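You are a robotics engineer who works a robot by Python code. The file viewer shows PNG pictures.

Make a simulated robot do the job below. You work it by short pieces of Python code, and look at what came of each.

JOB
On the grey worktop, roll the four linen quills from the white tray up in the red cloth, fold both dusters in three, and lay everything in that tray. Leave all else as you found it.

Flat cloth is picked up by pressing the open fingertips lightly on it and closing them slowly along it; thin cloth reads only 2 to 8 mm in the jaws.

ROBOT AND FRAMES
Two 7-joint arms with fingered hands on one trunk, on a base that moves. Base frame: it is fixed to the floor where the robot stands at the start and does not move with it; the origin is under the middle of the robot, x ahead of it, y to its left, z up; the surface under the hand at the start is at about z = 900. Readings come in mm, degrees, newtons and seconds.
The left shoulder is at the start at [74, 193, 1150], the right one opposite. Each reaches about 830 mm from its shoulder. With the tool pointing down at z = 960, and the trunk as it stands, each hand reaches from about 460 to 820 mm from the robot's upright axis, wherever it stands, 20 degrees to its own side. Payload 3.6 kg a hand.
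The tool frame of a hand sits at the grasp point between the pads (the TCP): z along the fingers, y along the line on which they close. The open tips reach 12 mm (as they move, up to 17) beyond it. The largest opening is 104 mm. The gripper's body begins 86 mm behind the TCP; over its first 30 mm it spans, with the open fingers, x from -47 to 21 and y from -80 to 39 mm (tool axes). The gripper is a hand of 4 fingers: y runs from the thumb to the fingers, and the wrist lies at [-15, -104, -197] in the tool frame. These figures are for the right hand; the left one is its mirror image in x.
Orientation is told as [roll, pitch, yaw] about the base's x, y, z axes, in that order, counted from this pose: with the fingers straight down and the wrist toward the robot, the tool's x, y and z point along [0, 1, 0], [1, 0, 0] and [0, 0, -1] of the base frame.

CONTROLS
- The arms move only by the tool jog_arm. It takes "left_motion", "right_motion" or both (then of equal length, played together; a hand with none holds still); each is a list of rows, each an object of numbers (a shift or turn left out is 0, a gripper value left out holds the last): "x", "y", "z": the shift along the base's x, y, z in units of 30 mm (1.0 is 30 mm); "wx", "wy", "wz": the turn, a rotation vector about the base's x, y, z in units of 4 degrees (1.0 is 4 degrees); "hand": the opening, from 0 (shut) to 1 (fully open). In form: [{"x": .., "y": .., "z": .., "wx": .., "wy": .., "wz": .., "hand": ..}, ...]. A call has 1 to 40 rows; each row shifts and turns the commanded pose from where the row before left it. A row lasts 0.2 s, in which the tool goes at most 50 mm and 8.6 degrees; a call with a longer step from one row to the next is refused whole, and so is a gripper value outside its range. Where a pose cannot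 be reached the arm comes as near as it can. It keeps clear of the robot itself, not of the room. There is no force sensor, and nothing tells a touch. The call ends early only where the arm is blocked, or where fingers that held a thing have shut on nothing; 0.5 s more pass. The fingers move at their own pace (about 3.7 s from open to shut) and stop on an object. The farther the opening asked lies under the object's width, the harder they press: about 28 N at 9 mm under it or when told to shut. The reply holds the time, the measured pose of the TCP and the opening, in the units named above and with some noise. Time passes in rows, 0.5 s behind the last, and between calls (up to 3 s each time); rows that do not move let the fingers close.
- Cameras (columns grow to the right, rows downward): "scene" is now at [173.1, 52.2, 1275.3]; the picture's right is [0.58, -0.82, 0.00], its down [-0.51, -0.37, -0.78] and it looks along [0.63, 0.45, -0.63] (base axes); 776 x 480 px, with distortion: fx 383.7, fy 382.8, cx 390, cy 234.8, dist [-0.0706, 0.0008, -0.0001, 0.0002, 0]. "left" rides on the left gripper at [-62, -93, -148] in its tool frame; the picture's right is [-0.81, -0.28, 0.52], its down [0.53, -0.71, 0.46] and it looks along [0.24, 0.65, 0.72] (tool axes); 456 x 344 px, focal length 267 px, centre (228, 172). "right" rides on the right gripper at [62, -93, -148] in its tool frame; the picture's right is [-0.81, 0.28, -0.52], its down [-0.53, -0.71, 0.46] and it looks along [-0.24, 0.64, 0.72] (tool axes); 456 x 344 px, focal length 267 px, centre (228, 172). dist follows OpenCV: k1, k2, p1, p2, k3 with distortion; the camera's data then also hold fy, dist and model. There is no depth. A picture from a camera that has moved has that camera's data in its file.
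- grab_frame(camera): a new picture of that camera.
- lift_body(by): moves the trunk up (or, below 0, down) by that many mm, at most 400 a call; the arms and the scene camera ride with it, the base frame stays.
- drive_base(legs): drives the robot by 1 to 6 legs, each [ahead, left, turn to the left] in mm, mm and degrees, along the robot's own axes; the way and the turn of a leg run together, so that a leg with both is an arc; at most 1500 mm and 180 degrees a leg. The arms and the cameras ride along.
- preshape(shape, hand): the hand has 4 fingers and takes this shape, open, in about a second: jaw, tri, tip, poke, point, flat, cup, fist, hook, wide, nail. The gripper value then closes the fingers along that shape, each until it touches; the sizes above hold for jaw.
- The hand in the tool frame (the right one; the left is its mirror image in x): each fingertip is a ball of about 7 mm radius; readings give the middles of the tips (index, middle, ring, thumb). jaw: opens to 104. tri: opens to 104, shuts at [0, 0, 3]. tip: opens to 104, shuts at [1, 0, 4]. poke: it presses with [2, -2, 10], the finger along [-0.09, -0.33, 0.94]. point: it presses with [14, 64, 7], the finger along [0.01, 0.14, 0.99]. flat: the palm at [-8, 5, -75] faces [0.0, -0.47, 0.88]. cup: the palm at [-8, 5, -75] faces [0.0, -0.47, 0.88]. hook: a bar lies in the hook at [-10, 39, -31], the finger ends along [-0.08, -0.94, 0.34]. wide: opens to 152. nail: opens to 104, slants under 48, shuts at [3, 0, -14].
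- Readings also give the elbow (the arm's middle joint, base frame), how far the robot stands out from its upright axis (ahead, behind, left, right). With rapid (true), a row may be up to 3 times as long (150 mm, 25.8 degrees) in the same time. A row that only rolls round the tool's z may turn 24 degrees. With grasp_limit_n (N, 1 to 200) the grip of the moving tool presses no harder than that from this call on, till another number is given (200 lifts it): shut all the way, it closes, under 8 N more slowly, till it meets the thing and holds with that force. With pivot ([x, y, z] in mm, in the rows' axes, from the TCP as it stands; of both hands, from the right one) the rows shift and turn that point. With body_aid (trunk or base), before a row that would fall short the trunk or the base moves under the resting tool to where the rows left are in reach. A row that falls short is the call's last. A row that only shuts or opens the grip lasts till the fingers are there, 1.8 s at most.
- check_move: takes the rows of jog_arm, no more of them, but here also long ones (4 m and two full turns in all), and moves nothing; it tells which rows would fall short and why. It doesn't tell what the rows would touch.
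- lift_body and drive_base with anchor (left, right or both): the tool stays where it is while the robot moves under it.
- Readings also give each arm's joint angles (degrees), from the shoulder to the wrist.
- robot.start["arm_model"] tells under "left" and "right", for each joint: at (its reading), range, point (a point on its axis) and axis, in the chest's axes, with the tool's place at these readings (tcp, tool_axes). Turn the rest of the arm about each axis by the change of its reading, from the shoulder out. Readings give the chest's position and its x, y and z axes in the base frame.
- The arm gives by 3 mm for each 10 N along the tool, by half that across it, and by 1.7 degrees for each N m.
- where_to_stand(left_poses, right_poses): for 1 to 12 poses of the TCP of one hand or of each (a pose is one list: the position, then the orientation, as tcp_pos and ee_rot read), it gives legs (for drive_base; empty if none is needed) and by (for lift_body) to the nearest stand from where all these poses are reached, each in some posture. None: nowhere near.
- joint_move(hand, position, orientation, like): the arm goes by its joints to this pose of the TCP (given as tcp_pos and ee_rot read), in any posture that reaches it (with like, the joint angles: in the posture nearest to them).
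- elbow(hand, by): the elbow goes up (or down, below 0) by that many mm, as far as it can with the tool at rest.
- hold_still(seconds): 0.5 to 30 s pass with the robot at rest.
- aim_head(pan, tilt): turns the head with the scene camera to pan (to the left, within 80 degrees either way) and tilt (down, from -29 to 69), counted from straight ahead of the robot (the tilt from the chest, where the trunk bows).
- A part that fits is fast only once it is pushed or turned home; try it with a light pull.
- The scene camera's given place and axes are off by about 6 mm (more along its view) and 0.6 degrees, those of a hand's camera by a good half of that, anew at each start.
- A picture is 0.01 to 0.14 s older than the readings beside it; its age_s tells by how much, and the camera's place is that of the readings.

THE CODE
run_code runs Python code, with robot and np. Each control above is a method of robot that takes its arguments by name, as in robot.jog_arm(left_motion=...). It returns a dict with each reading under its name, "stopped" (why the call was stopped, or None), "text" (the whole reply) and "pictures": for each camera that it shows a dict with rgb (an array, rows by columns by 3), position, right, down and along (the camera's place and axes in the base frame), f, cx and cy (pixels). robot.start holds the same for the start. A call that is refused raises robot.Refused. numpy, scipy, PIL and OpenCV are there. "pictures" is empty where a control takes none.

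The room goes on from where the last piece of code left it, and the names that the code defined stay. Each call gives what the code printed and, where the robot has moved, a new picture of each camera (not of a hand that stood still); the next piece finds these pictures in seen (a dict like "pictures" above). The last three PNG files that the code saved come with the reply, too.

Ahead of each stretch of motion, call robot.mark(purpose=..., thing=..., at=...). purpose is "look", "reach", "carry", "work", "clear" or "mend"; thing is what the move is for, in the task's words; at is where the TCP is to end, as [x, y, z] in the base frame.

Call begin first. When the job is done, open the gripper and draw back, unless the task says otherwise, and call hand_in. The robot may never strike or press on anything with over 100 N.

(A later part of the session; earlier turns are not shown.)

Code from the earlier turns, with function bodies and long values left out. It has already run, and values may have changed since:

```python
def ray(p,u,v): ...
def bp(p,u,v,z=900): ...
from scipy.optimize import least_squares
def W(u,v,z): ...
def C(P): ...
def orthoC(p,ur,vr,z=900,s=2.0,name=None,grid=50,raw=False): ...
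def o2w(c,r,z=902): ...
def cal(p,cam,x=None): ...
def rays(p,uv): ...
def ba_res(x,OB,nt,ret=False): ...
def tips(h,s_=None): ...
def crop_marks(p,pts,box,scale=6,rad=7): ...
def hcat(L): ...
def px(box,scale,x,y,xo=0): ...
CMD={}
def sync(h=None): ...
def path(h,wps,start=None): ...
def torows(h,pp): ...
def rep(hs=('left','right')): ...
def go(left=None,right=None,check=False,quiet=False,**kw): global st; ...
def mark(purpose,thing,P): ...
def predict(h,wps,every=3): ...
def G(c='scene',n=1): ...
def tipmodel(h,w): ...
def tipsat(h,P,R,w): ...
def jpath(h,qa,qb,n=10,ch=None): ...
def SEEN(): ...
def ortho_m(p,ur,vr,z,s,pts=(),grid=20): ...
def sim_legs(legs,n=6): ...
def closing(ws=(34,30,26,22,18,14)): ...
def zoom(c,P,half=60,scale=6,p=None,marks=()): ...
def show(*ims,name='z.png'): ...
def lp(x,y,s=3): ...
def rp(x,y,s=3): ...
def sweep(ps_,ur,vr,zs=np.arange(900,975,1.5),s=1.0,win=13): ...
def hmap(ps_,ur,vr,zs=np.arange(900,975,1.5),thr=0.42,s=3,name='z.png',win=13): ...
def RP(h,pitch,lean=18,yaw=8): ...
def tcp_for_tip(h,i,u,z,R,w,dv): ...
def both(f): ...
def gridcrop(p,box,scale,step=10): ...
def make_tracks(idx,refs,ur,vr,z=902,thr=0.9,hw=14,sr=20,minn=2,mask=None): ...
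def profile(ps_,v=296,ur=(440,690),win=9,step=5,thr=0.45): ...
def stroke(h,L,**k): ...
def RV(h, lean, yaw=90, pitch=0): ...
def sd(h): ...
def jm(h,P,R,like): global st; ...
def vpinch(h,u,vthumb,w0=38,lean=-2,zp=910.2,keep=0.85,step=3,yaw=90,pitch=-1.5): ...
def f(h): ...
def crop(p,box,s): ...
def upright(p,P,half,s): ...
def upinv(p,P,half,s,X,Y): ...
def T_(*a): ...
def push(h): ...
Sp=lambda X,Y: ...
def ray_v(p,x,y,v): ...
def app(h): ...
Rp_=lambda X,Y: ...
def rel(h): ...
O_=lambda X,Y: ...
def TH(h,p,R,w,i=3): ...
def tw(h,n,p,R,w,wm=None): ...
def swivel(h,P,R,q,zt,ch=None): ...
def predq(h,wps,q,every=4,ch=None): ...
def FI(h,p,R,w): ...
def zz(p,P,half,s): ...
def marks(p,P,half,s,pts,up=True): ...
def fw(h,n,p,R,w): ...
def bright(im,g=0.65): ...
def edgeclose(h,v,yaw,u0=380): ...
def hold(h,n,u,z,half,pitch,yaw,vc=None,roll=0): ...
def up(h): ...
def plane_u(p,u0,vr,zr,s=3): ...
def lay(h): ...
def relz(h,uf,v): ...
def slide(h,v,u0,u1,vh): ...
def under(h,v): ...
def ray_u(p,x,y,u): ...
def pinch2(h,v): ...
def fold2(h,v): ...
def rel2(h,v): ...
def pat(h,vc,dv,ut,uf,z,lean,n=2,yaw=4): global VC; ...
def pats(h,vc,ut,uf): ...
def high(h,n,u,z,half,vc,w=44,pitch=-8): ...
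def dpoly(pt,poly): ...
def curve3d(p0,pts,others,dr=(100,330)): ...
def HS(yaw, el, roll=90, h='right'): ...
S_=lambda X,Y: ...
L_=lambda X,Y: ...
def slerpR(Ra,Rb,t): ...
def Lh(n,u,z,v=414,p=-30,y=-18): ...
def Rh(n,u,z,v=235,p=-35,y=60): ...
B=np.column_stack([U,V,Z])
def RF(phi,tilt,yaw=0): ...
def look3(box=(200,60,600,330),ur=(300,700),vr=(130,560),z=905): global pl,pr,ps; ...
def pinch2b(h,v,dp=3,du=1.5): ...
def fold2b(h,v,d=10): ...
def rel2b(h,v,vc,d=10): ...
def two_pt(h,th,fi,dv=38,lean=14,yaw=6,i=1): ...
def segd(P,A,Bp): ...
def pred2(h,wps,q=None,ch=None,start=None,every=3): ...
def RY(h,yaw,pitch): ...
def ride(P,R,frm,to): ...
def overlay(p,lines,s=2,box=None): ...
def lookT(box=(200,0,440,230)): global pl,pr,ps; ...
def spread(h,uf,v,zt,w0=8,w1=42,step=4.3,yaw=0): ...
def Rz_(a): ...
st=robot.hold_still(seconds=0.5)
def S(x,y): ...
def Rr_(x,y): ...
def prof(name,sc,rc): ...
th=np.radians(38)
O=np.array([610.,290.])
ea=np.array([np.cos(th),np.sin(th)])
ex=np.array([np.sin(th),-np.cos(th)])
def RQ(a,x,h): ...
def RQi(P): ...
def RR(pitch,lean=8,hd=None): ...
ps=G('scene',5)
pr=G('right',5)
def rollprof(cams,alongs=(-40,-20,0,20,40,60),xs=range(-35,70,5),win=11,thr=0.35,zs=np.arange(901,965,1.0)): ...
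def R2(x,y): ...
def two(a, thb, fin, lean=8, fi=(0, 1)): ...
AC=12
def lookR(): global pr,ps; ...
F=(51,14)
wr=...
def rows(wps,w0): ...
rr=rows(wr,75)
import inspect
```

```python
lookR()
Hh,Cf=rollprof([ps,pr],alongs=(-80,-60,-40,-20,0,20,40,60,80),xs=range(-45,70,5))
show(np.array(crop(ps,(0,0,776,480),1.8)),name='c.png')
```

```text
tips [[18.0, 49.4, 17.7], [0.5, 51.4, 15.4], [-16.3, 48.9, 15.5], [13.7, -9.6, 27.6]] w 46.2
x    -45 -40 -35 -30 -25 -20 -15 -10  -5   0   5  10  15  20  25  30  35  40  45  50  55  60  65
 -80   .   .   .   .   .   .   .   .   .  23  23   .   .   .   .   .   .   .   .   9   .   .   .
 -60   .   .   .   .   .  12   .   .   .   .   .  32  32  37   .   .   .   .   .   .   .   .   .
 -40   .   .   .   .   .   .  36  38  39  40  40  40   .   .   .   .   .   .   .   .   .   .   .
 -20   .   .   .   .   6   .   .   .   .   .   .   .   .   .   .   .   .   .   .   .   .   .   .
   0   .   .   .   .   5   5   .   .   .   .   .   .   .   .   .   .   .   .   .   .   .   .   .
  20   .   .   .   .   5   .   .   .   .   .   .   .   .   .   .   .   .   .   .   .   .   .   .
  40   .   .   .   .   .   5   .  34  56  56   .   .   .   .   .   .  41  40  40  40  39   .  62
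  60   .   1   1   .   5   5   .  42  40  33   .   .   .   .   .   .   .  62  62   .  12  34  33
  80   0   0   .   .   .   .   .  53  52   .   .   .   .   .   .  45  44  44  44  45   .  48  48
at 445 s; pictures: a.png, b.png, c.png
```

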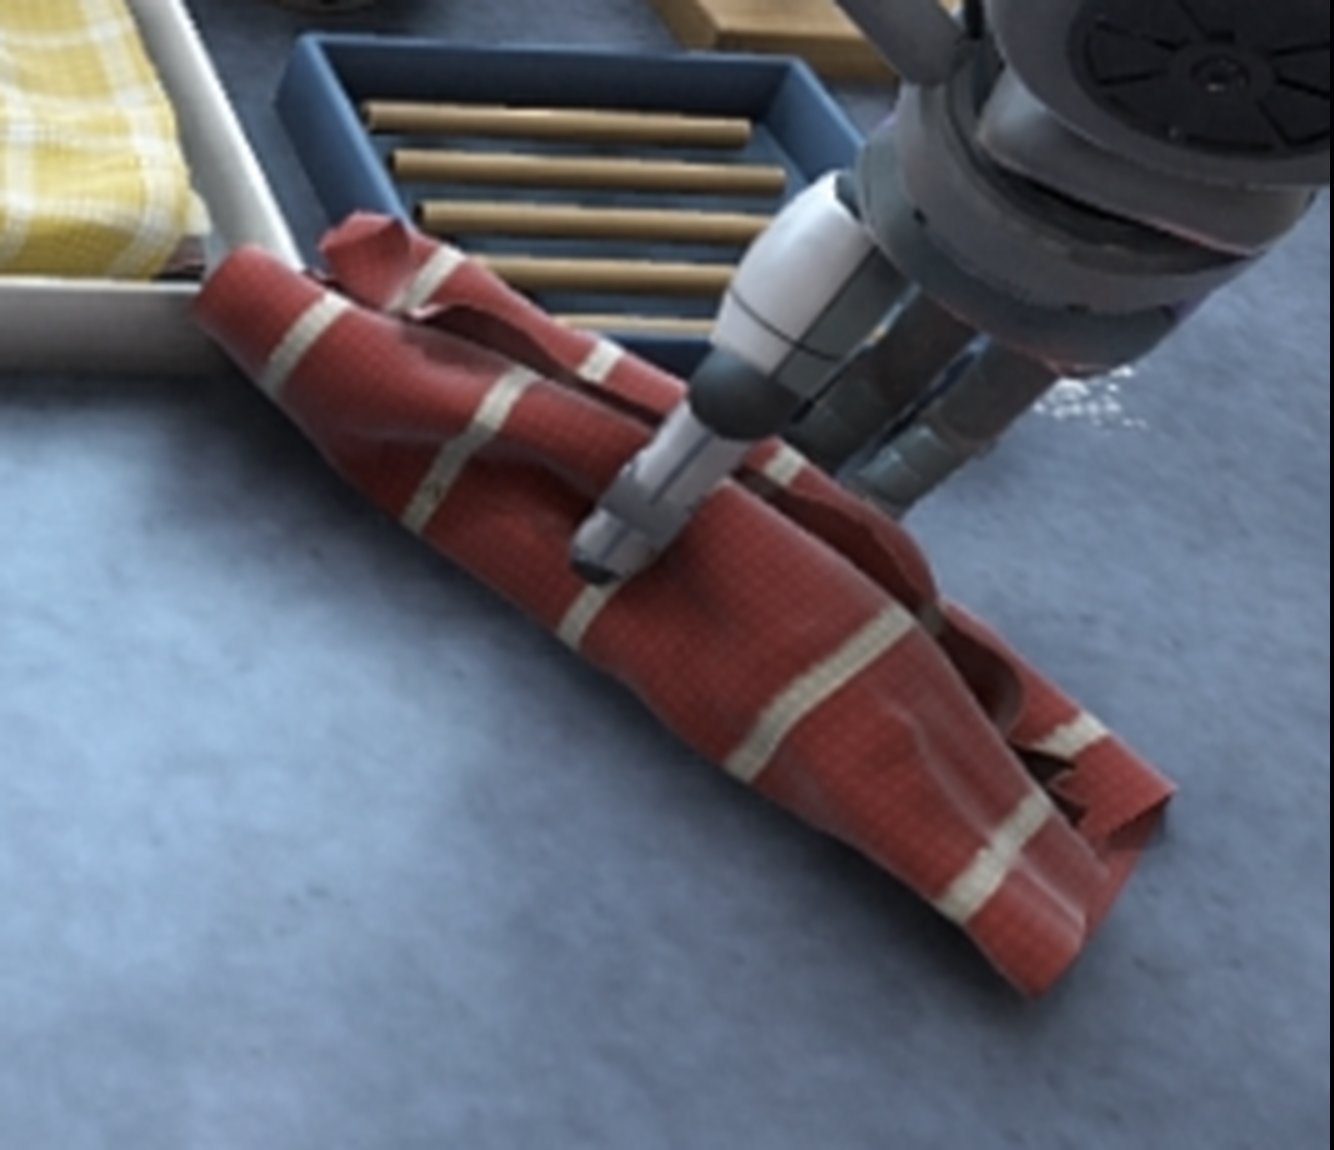

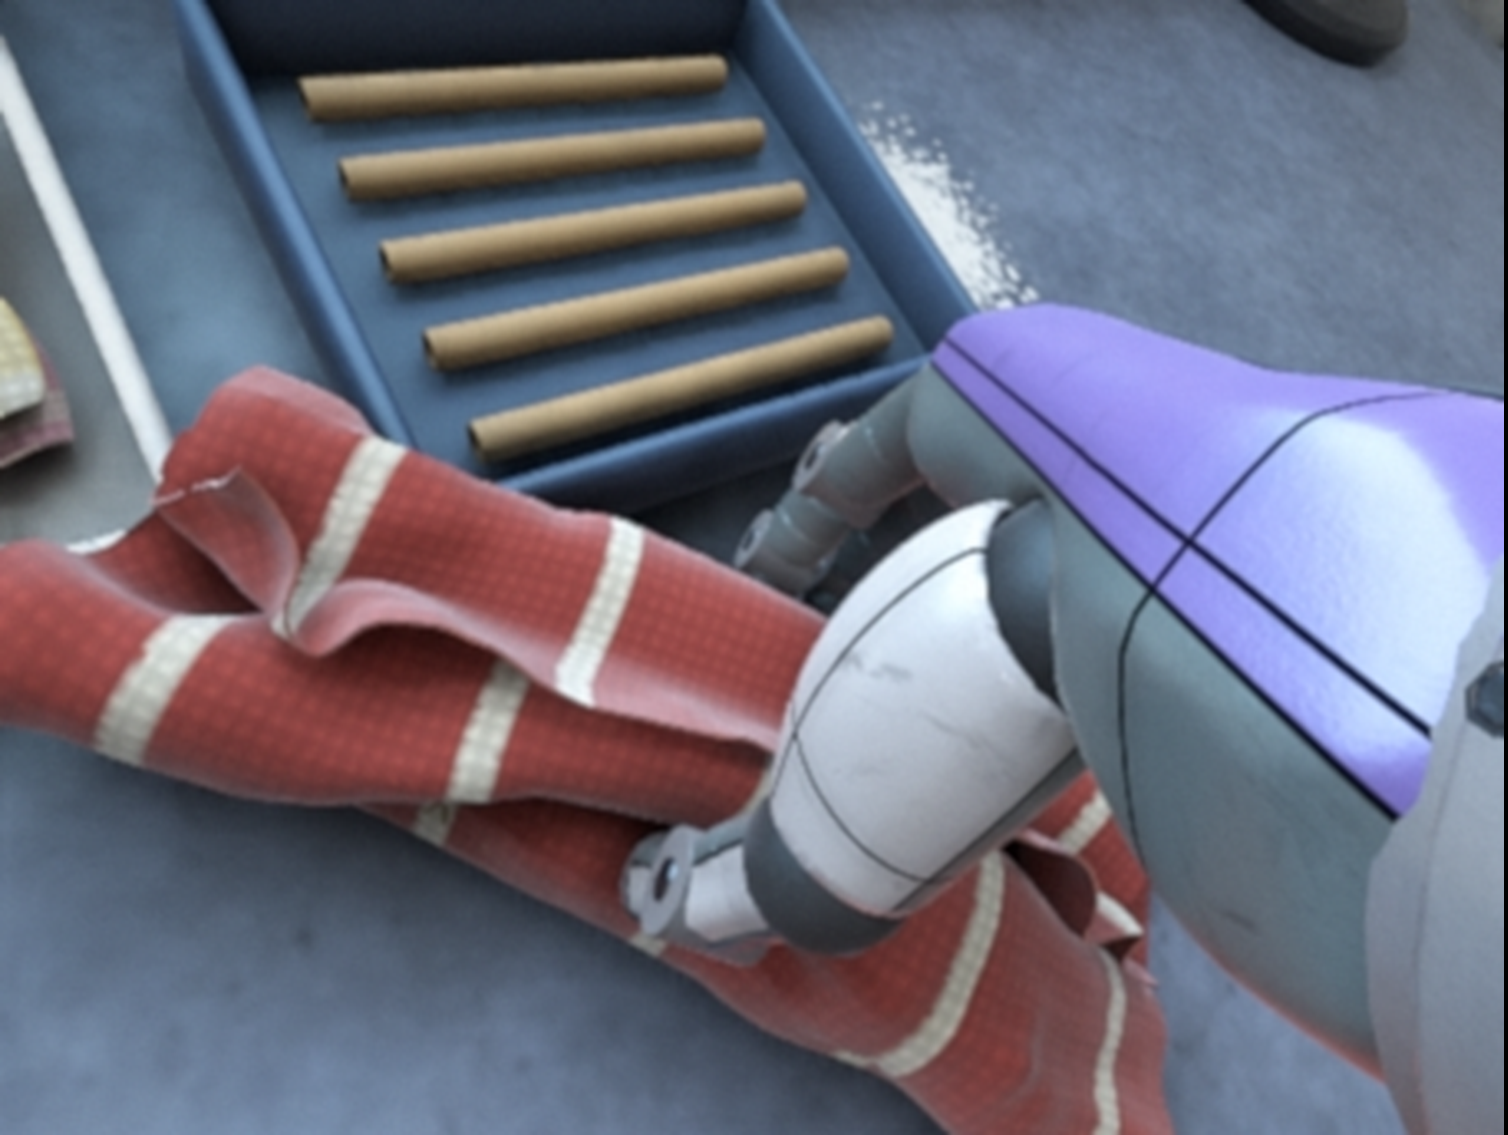

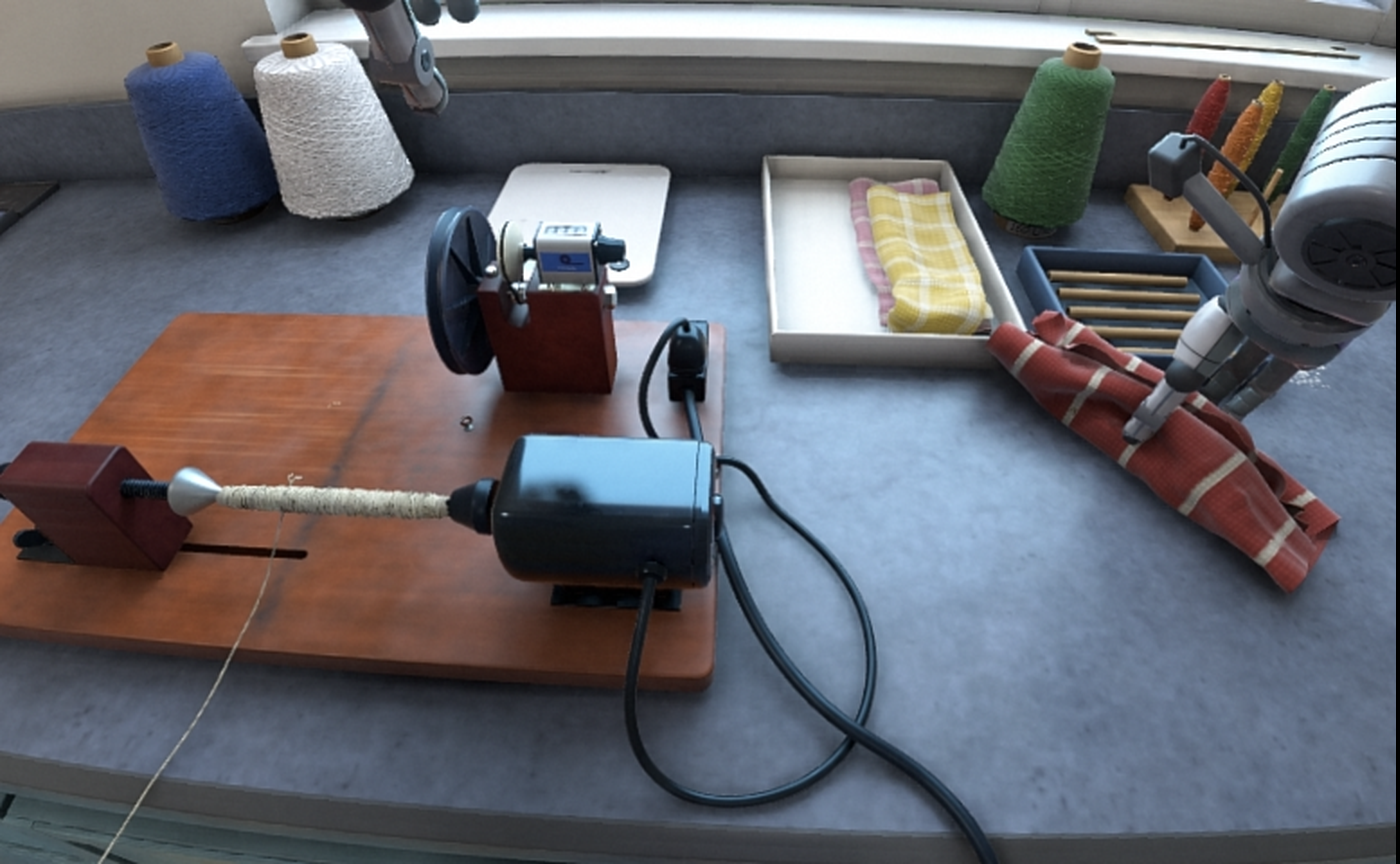

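```python
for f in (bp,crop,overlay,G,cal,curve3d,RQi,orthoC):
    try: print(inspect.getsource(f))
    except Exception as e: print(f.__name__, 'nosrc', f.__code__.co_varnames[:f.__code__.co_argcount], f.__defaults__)
print(RQi(np.array([ps['position'],pr['position']])))
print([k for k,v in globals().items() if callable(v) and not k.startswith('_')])
```

```text
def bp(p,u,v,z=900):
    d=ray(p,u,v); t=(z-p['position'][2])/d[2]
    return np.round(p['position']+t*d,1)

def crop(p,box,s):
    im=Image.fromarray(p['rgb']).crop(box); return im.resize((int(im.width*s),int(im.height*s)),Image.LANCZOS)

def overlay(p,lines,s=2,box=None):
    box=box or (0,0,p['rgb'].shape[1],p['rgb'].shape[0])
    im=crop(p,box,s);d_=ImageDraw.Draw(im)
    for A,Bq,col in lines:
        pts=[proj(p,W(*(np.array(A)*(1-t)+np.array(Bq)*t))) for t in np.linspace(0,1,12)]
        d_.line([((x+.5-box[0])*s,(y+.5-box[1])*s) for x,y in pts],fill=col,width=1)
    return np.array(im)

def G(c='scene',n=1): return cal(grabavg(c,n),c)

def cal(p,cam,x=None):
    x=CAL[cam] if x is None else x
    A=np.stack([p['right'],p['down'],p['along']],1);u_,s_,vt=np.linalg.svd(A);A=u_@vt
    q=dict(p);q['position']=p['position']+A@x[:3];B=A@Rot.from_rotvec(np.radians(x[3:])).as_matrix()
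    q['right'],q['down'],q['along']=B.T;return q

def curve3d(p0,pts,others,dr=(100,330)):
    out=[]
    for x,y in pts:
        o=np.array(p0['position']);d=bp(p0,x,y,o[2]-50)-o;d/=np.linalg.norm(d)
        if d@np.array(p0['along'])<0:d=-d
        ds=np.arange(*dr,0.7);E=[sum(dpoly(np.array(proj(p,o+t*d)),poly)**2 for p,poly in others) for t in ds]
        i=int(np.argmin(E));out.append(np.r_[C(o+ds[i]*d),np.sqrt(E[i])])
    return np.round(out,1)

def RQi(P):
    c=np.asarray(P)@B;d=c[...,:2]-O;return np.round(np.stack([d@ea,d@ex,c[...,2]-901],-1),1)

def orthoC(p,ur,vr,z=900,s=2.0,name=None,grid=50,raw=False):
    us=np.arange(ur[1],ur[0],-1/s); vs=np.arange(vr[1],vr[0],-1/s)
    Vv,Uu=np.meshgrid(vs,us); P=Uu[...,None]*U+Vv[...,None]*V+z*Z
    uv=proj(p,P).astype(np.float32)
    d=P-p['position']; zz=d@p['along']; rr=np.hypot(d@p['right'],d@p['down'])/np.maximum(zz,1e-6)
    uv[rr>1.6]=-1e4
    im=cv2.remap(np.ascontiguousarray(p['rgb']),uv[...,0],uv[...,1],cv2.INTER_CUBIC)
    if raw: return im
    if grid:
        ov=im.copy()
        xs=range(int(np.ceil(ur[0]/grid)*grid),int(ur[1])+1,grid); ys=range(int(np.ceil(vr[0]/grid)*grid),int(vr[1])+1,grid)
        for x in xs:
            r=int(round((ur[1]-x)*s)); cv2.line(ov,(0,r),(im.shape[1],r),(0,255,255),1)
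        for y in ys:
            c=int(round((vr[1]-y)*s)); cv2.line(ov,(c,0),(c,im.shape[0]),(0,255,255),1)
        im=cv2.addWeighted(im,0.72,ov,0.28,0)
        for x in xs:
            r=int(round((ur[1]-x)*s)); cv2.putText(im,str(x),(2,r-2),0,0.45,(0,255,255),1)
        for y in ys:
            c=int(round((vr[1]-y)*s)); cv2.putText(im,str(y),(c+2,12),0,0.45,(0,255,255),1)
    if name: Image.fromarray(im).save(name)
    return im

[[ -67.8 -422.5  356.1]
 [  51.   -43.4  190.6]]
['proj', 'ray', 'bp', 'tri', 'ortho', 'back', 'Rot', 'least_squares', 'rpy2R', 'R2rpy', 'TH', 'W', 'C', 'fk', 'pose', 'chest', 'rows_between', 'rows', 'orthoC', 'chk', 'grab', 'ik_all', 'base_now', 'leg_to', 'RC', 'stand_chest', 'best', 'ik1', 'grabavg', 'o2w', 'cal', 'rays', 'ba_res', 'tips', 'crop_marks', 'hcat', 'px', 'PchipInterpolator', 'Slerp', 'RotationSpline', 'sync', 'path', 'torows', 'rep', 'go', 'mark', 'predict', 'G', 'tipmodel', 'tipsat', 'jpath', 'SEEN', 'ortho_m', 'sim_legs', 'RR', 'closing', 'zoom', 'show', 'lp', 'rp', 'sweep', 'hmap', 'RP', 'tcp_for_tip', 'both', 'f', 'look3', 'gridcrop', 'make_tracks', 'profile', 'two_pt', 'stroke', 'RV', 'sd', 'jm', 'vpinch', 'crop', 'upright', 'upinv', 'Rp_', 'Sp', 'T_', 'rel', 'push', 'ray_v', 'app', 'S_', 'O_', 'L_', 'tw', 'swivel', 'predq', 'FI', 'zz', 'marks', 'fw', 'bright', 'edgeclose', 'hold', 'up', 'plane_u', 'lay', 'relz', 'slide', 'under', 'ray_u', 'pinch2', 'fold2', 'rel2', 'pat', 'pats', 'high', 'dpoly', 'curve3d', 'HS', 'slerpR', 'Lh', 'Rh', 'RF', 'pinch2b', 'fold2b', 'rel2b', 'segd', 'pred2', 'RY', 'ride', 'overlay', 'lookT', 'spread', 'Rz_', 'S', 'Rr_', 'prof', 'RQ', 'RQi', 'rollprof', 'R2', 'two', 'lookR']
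at 445 s; pictures: none, as the robot has not moved
```

```python
def rr(p,pts,off,s,hs=(2,10,20,30,40)):
    for x,y in pts:
        X,Y=x/s+off[0]-.5,y/s+off[1]-.5
        print('  ',(x,y),' | '.join('h%d a%4.0f x%4.0f'%((h,)+tuple(RQi(bp(p,X,Y,901+h))[:2])) for h in hs))
S0=((510,130),5);R0b=((0,0),3.3)
print('scene hump top');rr(ps,[(530,370),(660,425),(740,490),(830,555),(915,610),(1000,730)],*S0)
print('scene A low');rr(ps,[(410,530),(570,648),(740,780),(950,920)],*S0)
print('scene B top');rr(ps,[(460,250),(620,345),(690,390),(800,450),(1100,715)],*S0)
print('scene crease');rr(ps,[(500,455),(560,485),(700,580),(900,710)],*S0)
print('right hump A');rr(pr,[(250,795),(350,805),(480,800),(560,800),(680,825)],*R0b)
print('right A low');rr(pr,[(440,845),(640,945),(760,1020),(860,1075)],*R0b)
print('right B');rr(pr,[(400,445),(500,485),(630,520),(820,615),(1110,800)],*R0b)
print('stripe features')
for (sx,sy),(rx,ry) in [((410,315),(290,635)),((580,378),(580,703)),((915,610),(1000,850)),((530,372),(510,675)),((1050,800),(1110,955)),((490,440),(470,795))]:
    d0=ray(ps,sx/5+509.5,sy/5+129.5);d1=ray(pr,rx/3.3-.5,ry/3.3-.5)
    t=np.linalg.lstsq(np.stack([d0,-d1],1),pr['position']-ps['position'],rcond=None)[0]
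    A_,B_=ps['position']+t[0]*d0,pr['position']+t[1]*d1
    print(RQi(A_),RQi(B_))
```

```text
scene hump top
   (530, 370) h2 a  73 x  69 | h10 a  70 x  58 | h20 a  66 x  44 | h30 a  62 x  30 | h40 a  58 x  16
   (660, 425) h2 a  38 x  80 | h10 a  36 x  68 | h20 a  32 x  54 | h30 a  30 x  40 | h40 a  26 x  26
   (740, 490) h2 a  11 x  74 | h10 a   9 x  63 | h20 a   7 x  49 | h30 a   4 x  35 | h40 a   2 x  21
   (830, 555) h2 a -17 x  71 | h10 a -18 x  60 | h20 a -20 x  46 | h30 a -21 x  32 | h40 a -22 x  18
   (915, 610) h2 a -40 x  71 | h10 a -41 x  60 | h20 a -42 x  46 | h30 a -43 x  32 | h40 a -44 x  18
   (1000, 730) h2 a -73 x  49 | h10 a -73 x  39 | h20 a -73 x  25 | h30 a -72 x  12 | h40 a -72 x  -1
scene A low
   (410, 530) h2 a  56 x -15 | h10 a  53 x -24 | h20 a  50 x -36 | h30 a  46 x -47 | h40 a  42 x -59
   (570, 648) h2 a   8 x -17 | h10 a   6 x -26 | h20 a   4 x -38 | h30 a   2 x -49 | h40 a  -0 x -60
   (740, 780) h2 a -40 x -20 | h10 a -41 x -29 | h20 a -42 x -40 | h30 a -42 x -52 | h40 a -43 x -63
   (950, 920) h2 a -91 x -17 | h10 a -90 x -26 | h20 a -90 x -38 | h30 a -89 x -49 | h40 a -88 x -60
scene B top
   (460, 250) h2 a 117 x 102 | h10 a 113 x  90 | h20 a 108 x  75 | h30 a 102 x  60 | h40 a  97 x  45
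   (620, 345) h2 a  63 x 102 | h10 a  60 x  90 | h20 a  57 x  75 | h30 a  53 x  61 | h40 a  49 x  46
   (690, 390) h2 a  40 x 101 | h10 a  38 x  89 | h20 a  35 x  74 | h30 a  32 x  60 | h40 a  29 x  45
   (800, 450) h2 a   8 x 104 | h10 a   7 x  92 | h20 a   4 x  77 | h30 a   2 x  62 | h40 a   0 x  47
   (1100, 715) h2 a -87 x  76 | h10 a -87 x  65 | h20 a -86 x  51 | h30 a -86 x  37 | h40 a -85 x  23
scene crease
   (500, 455) h2 a  58 x  30 | h10 a  55 x  20 | h20 a  52 x   7 | h30 a  48 x  -6 | h40 a  44 x -18
   (560, 485) h2 a  41 x  34 | h10 a  39 x  23 | h20 a  36 x  10 | h30 a  33 x  -2 | h40 a  30 x -15
   (700, 580) h2 a  -0 x  33 | h10 a  -2 x  22 | h20 a  -4 x  10 | h30 a  -6 x  -3 | h40 a  -8 x -16
   (900, 710) h2 a -54 x  34 | h10 a -54 x  24 | h20 a -55 x  11 | h30 a -55 x  -2 | h40 a -56 x -15
right hump A
   (250, 795) h2 a  89 x -24 | h10 a  87 x -24 | h20 a  85 x -26 | h30 a  83 x -26 | h40 a  81 x -28
   (350, 805) h2 a  72 x -18 | h10 a  71 x -19 | h20 a  70 x -20 | h30 a  69 x -22 | h40 a  68 x -23
   (480, 800) h2 a  51 x  -7 | h10 a  51 x  -8 | h20 a  51 x -10 | h30 a  51 x -12 | h40 a  51 x -14
   (560, 800) h2 a  36 x  -0 | h10 a  37 x  -2 | h20 a  38 x  -4 | h30 a  39 x  -6 | h40 a  39 x  -9
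   (680, 825) h2 a  11 x   6 | h10 a  12 x   4 | h20 a  15 x   1 | h30 a  17 x  -1 | h40 a  19 x  -4
right A low
   (440, 845) h2 a  54 x -18 | h10 a  54 x -19 | h20 a  53 x -20 | h30 a  53 x -21 | h40 a  53 x -23
   (640, 945) h2 a   9 x -19 | h10 a  11 x -20 | h20 a  13 x -21 | h30 a  15 x -23 | h40 a  18 x -24
   (760, 1020) h2 a -20 x -22 | h10 a -17 x -23 | h20 a -13 x -24 | h30 a -10 x -26 | h40 a  -6 x -27
   (860, 1075) h2 a -45 x -24 | h10 a -41 x -25 | h20 a -36 x -26 | h30 a -30 x -27 | h40 a -25 x -28
right B
   (400, 445) h2 a 105 x  56 | h10 a 103 x  52 | h20 a 100 x  47 | h30 a  97 x  41 | h40 a  94 x  36
   (500, 485) h2 a  82 x  59 | h10 a  80 x  55 | h20 a  79 x  49 | h30 a  77 x  44 | h40 a  76 x  38
   (630, 520) h2 a  51 x  68 | h10 a  51 x  63 | h20 a  51 x  57 | h30 a  51 x  51 | h40 a  51 x  45
   (820, 615) h2 a  -2 x  69 | h10 a  -0 x  64 | h20 a   3 x  58 | h30 a   6 x  53 | h40 a   8 x  47
   (1110, 800) h2 a -95 x  61 | h10 a -89 x  57 | h20 a -81 x  52 | h30 a -73 x  46 | h40 a -66 x  40
stripe features
[83.3 -6.2 51.4] [86.9 -7.  52.2]
[42.8  3.2 55.2] [44.4  2.5 54.9]
[-43.3  19.5  39. ] [-43.2  19.3  38.8]
[54.1  4.6 48.1] [56.3  3.8 47.9]
[-89.6  18.3  17.1] [-89.2  18.   16.7]
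[ 49.8 -12.8  37.8] [ 52.8 -13.8  37.6]
at 445 s; pictures: none, as the robot has not moved
```

```python
ps=G('scene',12);pr=G('right',12)
show(bright(np.array(crop(ps,(670,215,760,340),11))),name='a.png')
show(bright(np.array(crop(pr,(260,200,400,344),8))),name='b.png')
pl=G('left',3);show(np.array(crop(pl,(0,0,456,344),2.5)),name='c.png')
```

```text
at 445 s; pictures: a.png, b.png, c.png
```

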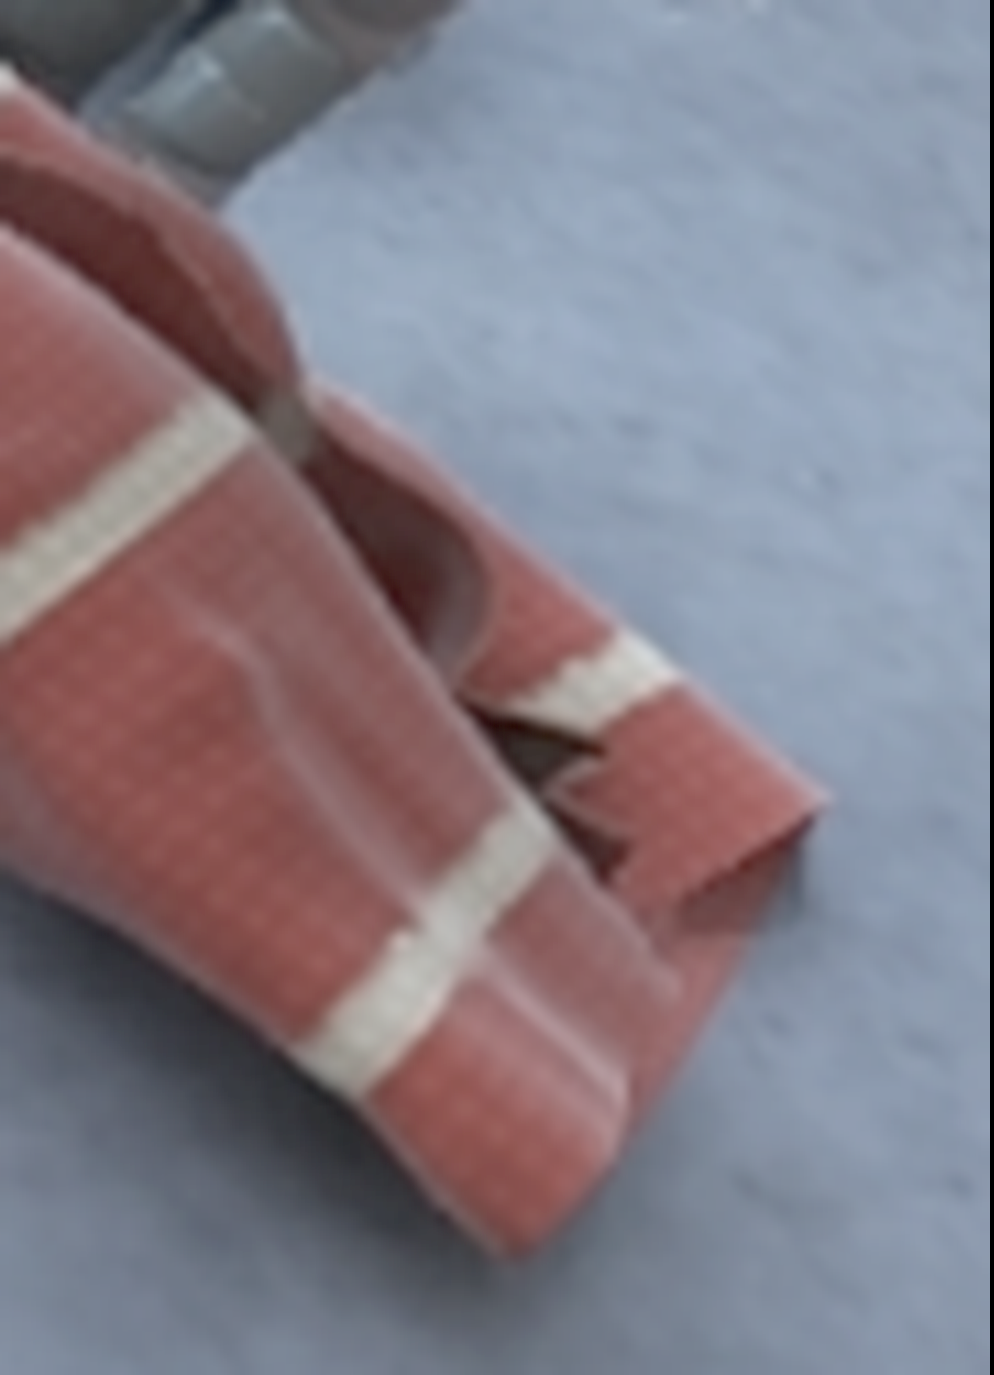

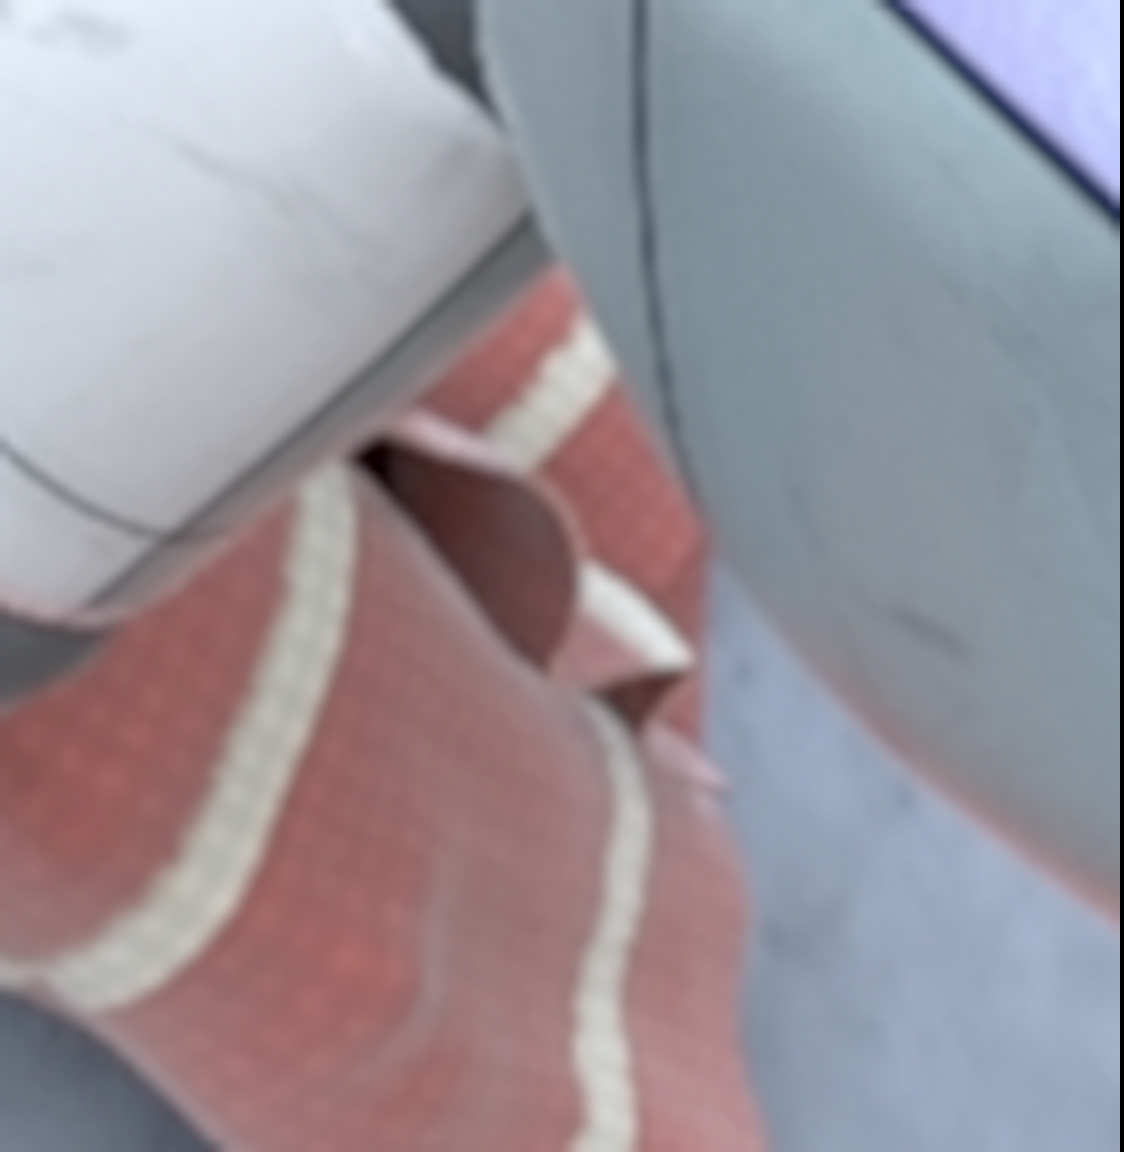

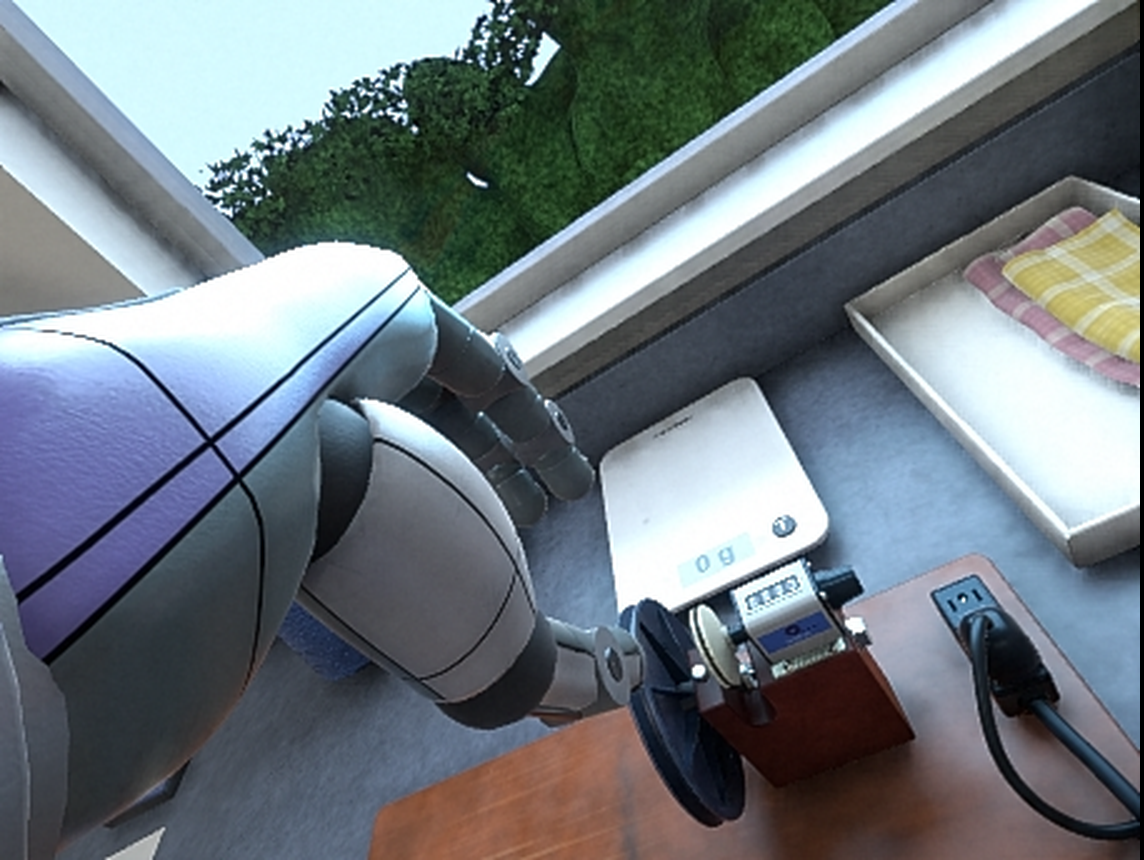

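```python
wp=[(3,)+two(AC,(-9,28.3),(48.5,22.5),7),(3,)+two(AC,(-6,28.5),(44,28),6),(3,)+two(AC,(-1,28),(39.5,30),5)]
for n,P,R,w in wp: print(RQi(P),round(w,1))
mark('mend','red cloth roll',wp[-1][1])
go(right=rows(wp,46.2),grasp_limit_n=8)
lookR()
```

```text
[12.  20.4 29.2] 44.3
[12.  19.3 32.1] 36.3
[12.  19.3 32.8] 26.5
right tcp [631.5 282.2 934.2] rpy [  4.9  -5.6 -52. ] w 25.1 err [0.2 0.  0.4] elbow [ 367.4  124.2 1159. ] q [126.0, 64.0, -103.0, 122.0, 47.0, -96.0, 116.0]
   tips [[647.3, 272.5, 931.6], [635.2, 260.0, 932.2], [619.2, 252.2, 932.7], [621.6, 298.1, 929.4]]
t 446.9 chest z 1158.7 stopped None
tips [[18.6, 36.8, 30.6], [1.4, 39.1, 31.2], [-16.1, 35.4, 31.7], [14.1, 0.8, 28.4]] w 25.1
at 448 s; pictures: scene, right, a.png, b.png
```

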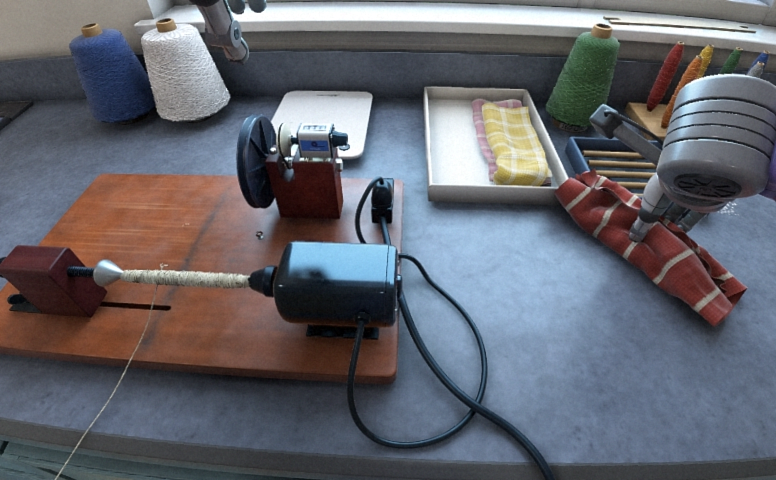

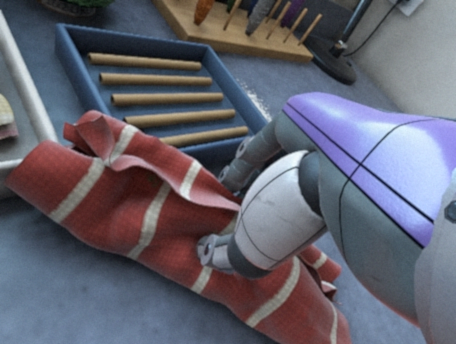

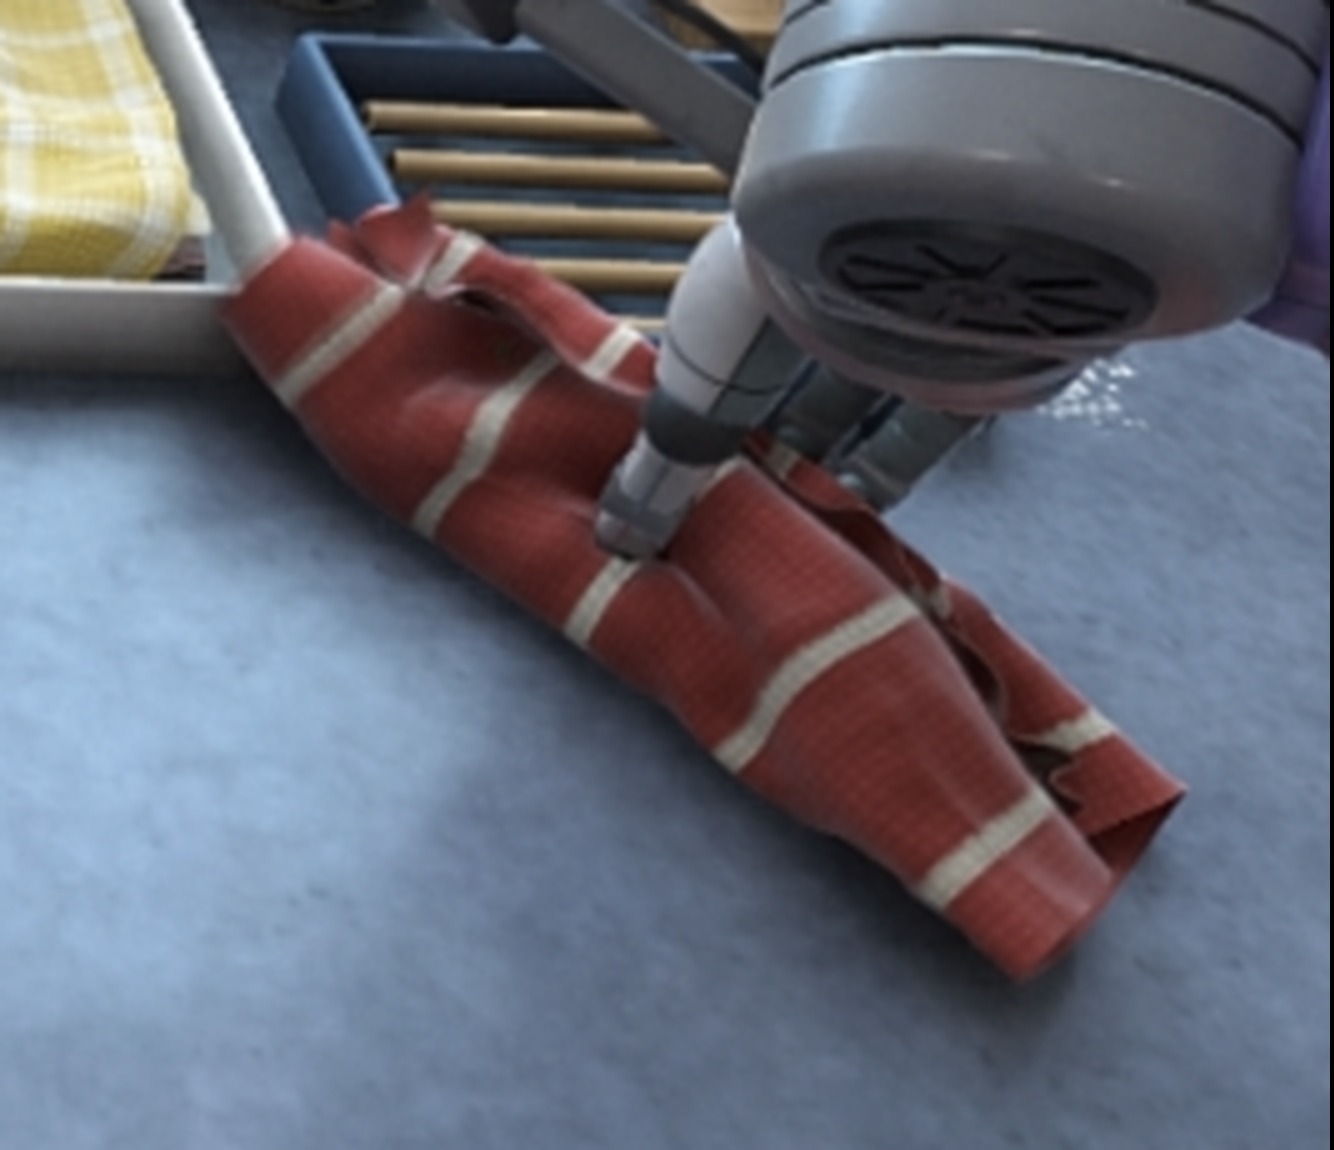

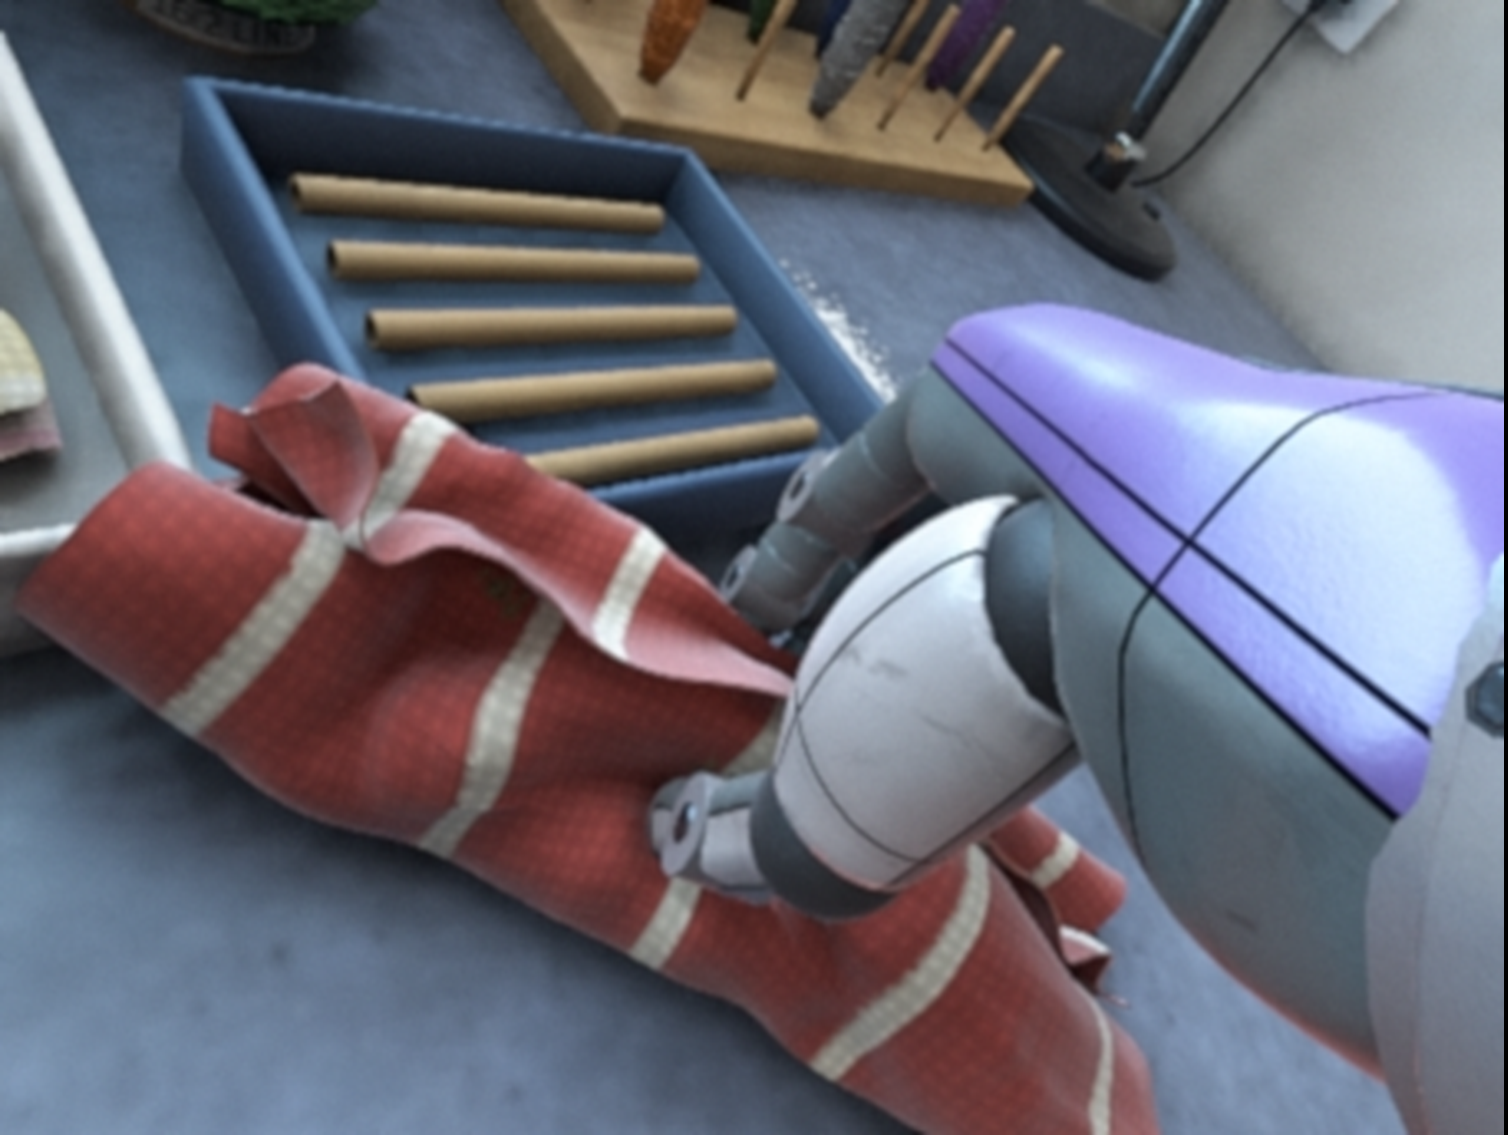

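```python
def tri2(prs,o0=S0,o1=R0b):
    for (sx,sy),(rx,ry) in prs:
        d0=ray(ps,sx/o0[1]+o0[0][0]-.5,sy/o0[1]+o0[0][1]-.5);d1=ray(pr,rx/o1[1]+o1[0][0]-.5,ry/o1[1]+o1[0][1]-.5)
        t=np.linalg.lstsq(np.stack([d0,-d1],1),pr['position']-ps['position'],rcond=None)[0]
        A_,B_=ps['position']+t[0]*d0,pr['position']+t[1]*d1
        print((sx,sy),RQi((A_+B_)/2),round(np.linalg.norm(A_-B_),1))
ps=G('scene',10);pr=G('right',10)
tri2([((590,378),(612,655)),((628,330),(650,535)),((430,295),(355,545)),((430,190),(335,378)),((225,315),(20,605)),((295,238),(160,462)),((330,222),(215,403)),((508,345),(497,590)),((910,600),(975,850)),((1045,795),(1095,1000)),((385,288),(325,522))])
show(bright(np.array(crop(pr,(0,90,260,280),5.5))),name='b.png')
show(bright(np.array(crop(ps,(545,155,665,265),11))),name='a.png')
Hh,Cf=rollprof([ps,pr],alongs=(-60,-40,-20,30,40,50,60,70,80,100,115),xs=range(-30,60,4),win=9,thr=0.4)
```

```text
(590, 378) [43.3  7.8 52.1] 3.2
(628, 330) [47.7 39.  49.6] 0.1
(430, 295) [86.   0.7 54. ] 4.9
(430, 190) [99.   8.5 75.3] 2.9
(225, 315) [122.5 -22.7  33.1] 1.9
(295, 238) [121.1   0.6  47.7] 2.0
(330, 222) [122.5  17.6  45.8] 0.6
(508, 345) [66.1 14.2 43.7] 2.6
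(910, 600) [-41.2  15.4  42.6] 1.5
(1045, 795) [-87.7   7.5  25.6] 0.3
(385, 288) [97.1  8.  44.1] 0.6
x    -30 -26 -22 -18 -14 -10  -6  -2   2   6  10  14  18  22  26  30  34  38  42  46  50  54  58
 -60   .   .   .   9  45  43  41   .   .  35  33  31   .   .   .   .   .   .   .   .   .   .   .
 -40   .   .   .   .   .  40  42  43  44  44  43   .   .   .   .   .   .   .   .   .   .   .   .
 -20   .   7   7   7   7   .   .   .   .   .   .   .   .   .   .   .   .   .   .   .   .   .   .
  30   .   .   5   5  25  23  20   .   .   .   .   .   .   .   .   .   .   .   .  33   .   .   .
  40   0   .   .   4  25   .   .  56  56  56   .   .   .   .   .  46   .   .   .   .   .   .   .
  50   .   .   4   4  24  24  28  29  36  37   .   .   .   .   .  46  46   .   .   .   .   .   .
  60   .   .   .   .  23  22  21  30  35  38  38  37   .   .   .  51  50   .   .   .  57  63  63
  70   .   5  31  30  33  33  33  33   .  37  60   .   .   .   .  52  55  56  63  63  62  63  63
  80   .  12   .  35  33  32  32   .  57   .   .   .   .  55  54  54  61  61  63  63  63   .   .
 100  19  20  20  30  35  37  42  40  51  51  51  50   .   .   .   .   .   .   .   .   .   .   .
 115   .   .   .   .   .   .   .  48   .   .   .   .   .   .  50   .   .   .   .   .   .   .   .
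at 448 s; pictures: b.png, a.png
```

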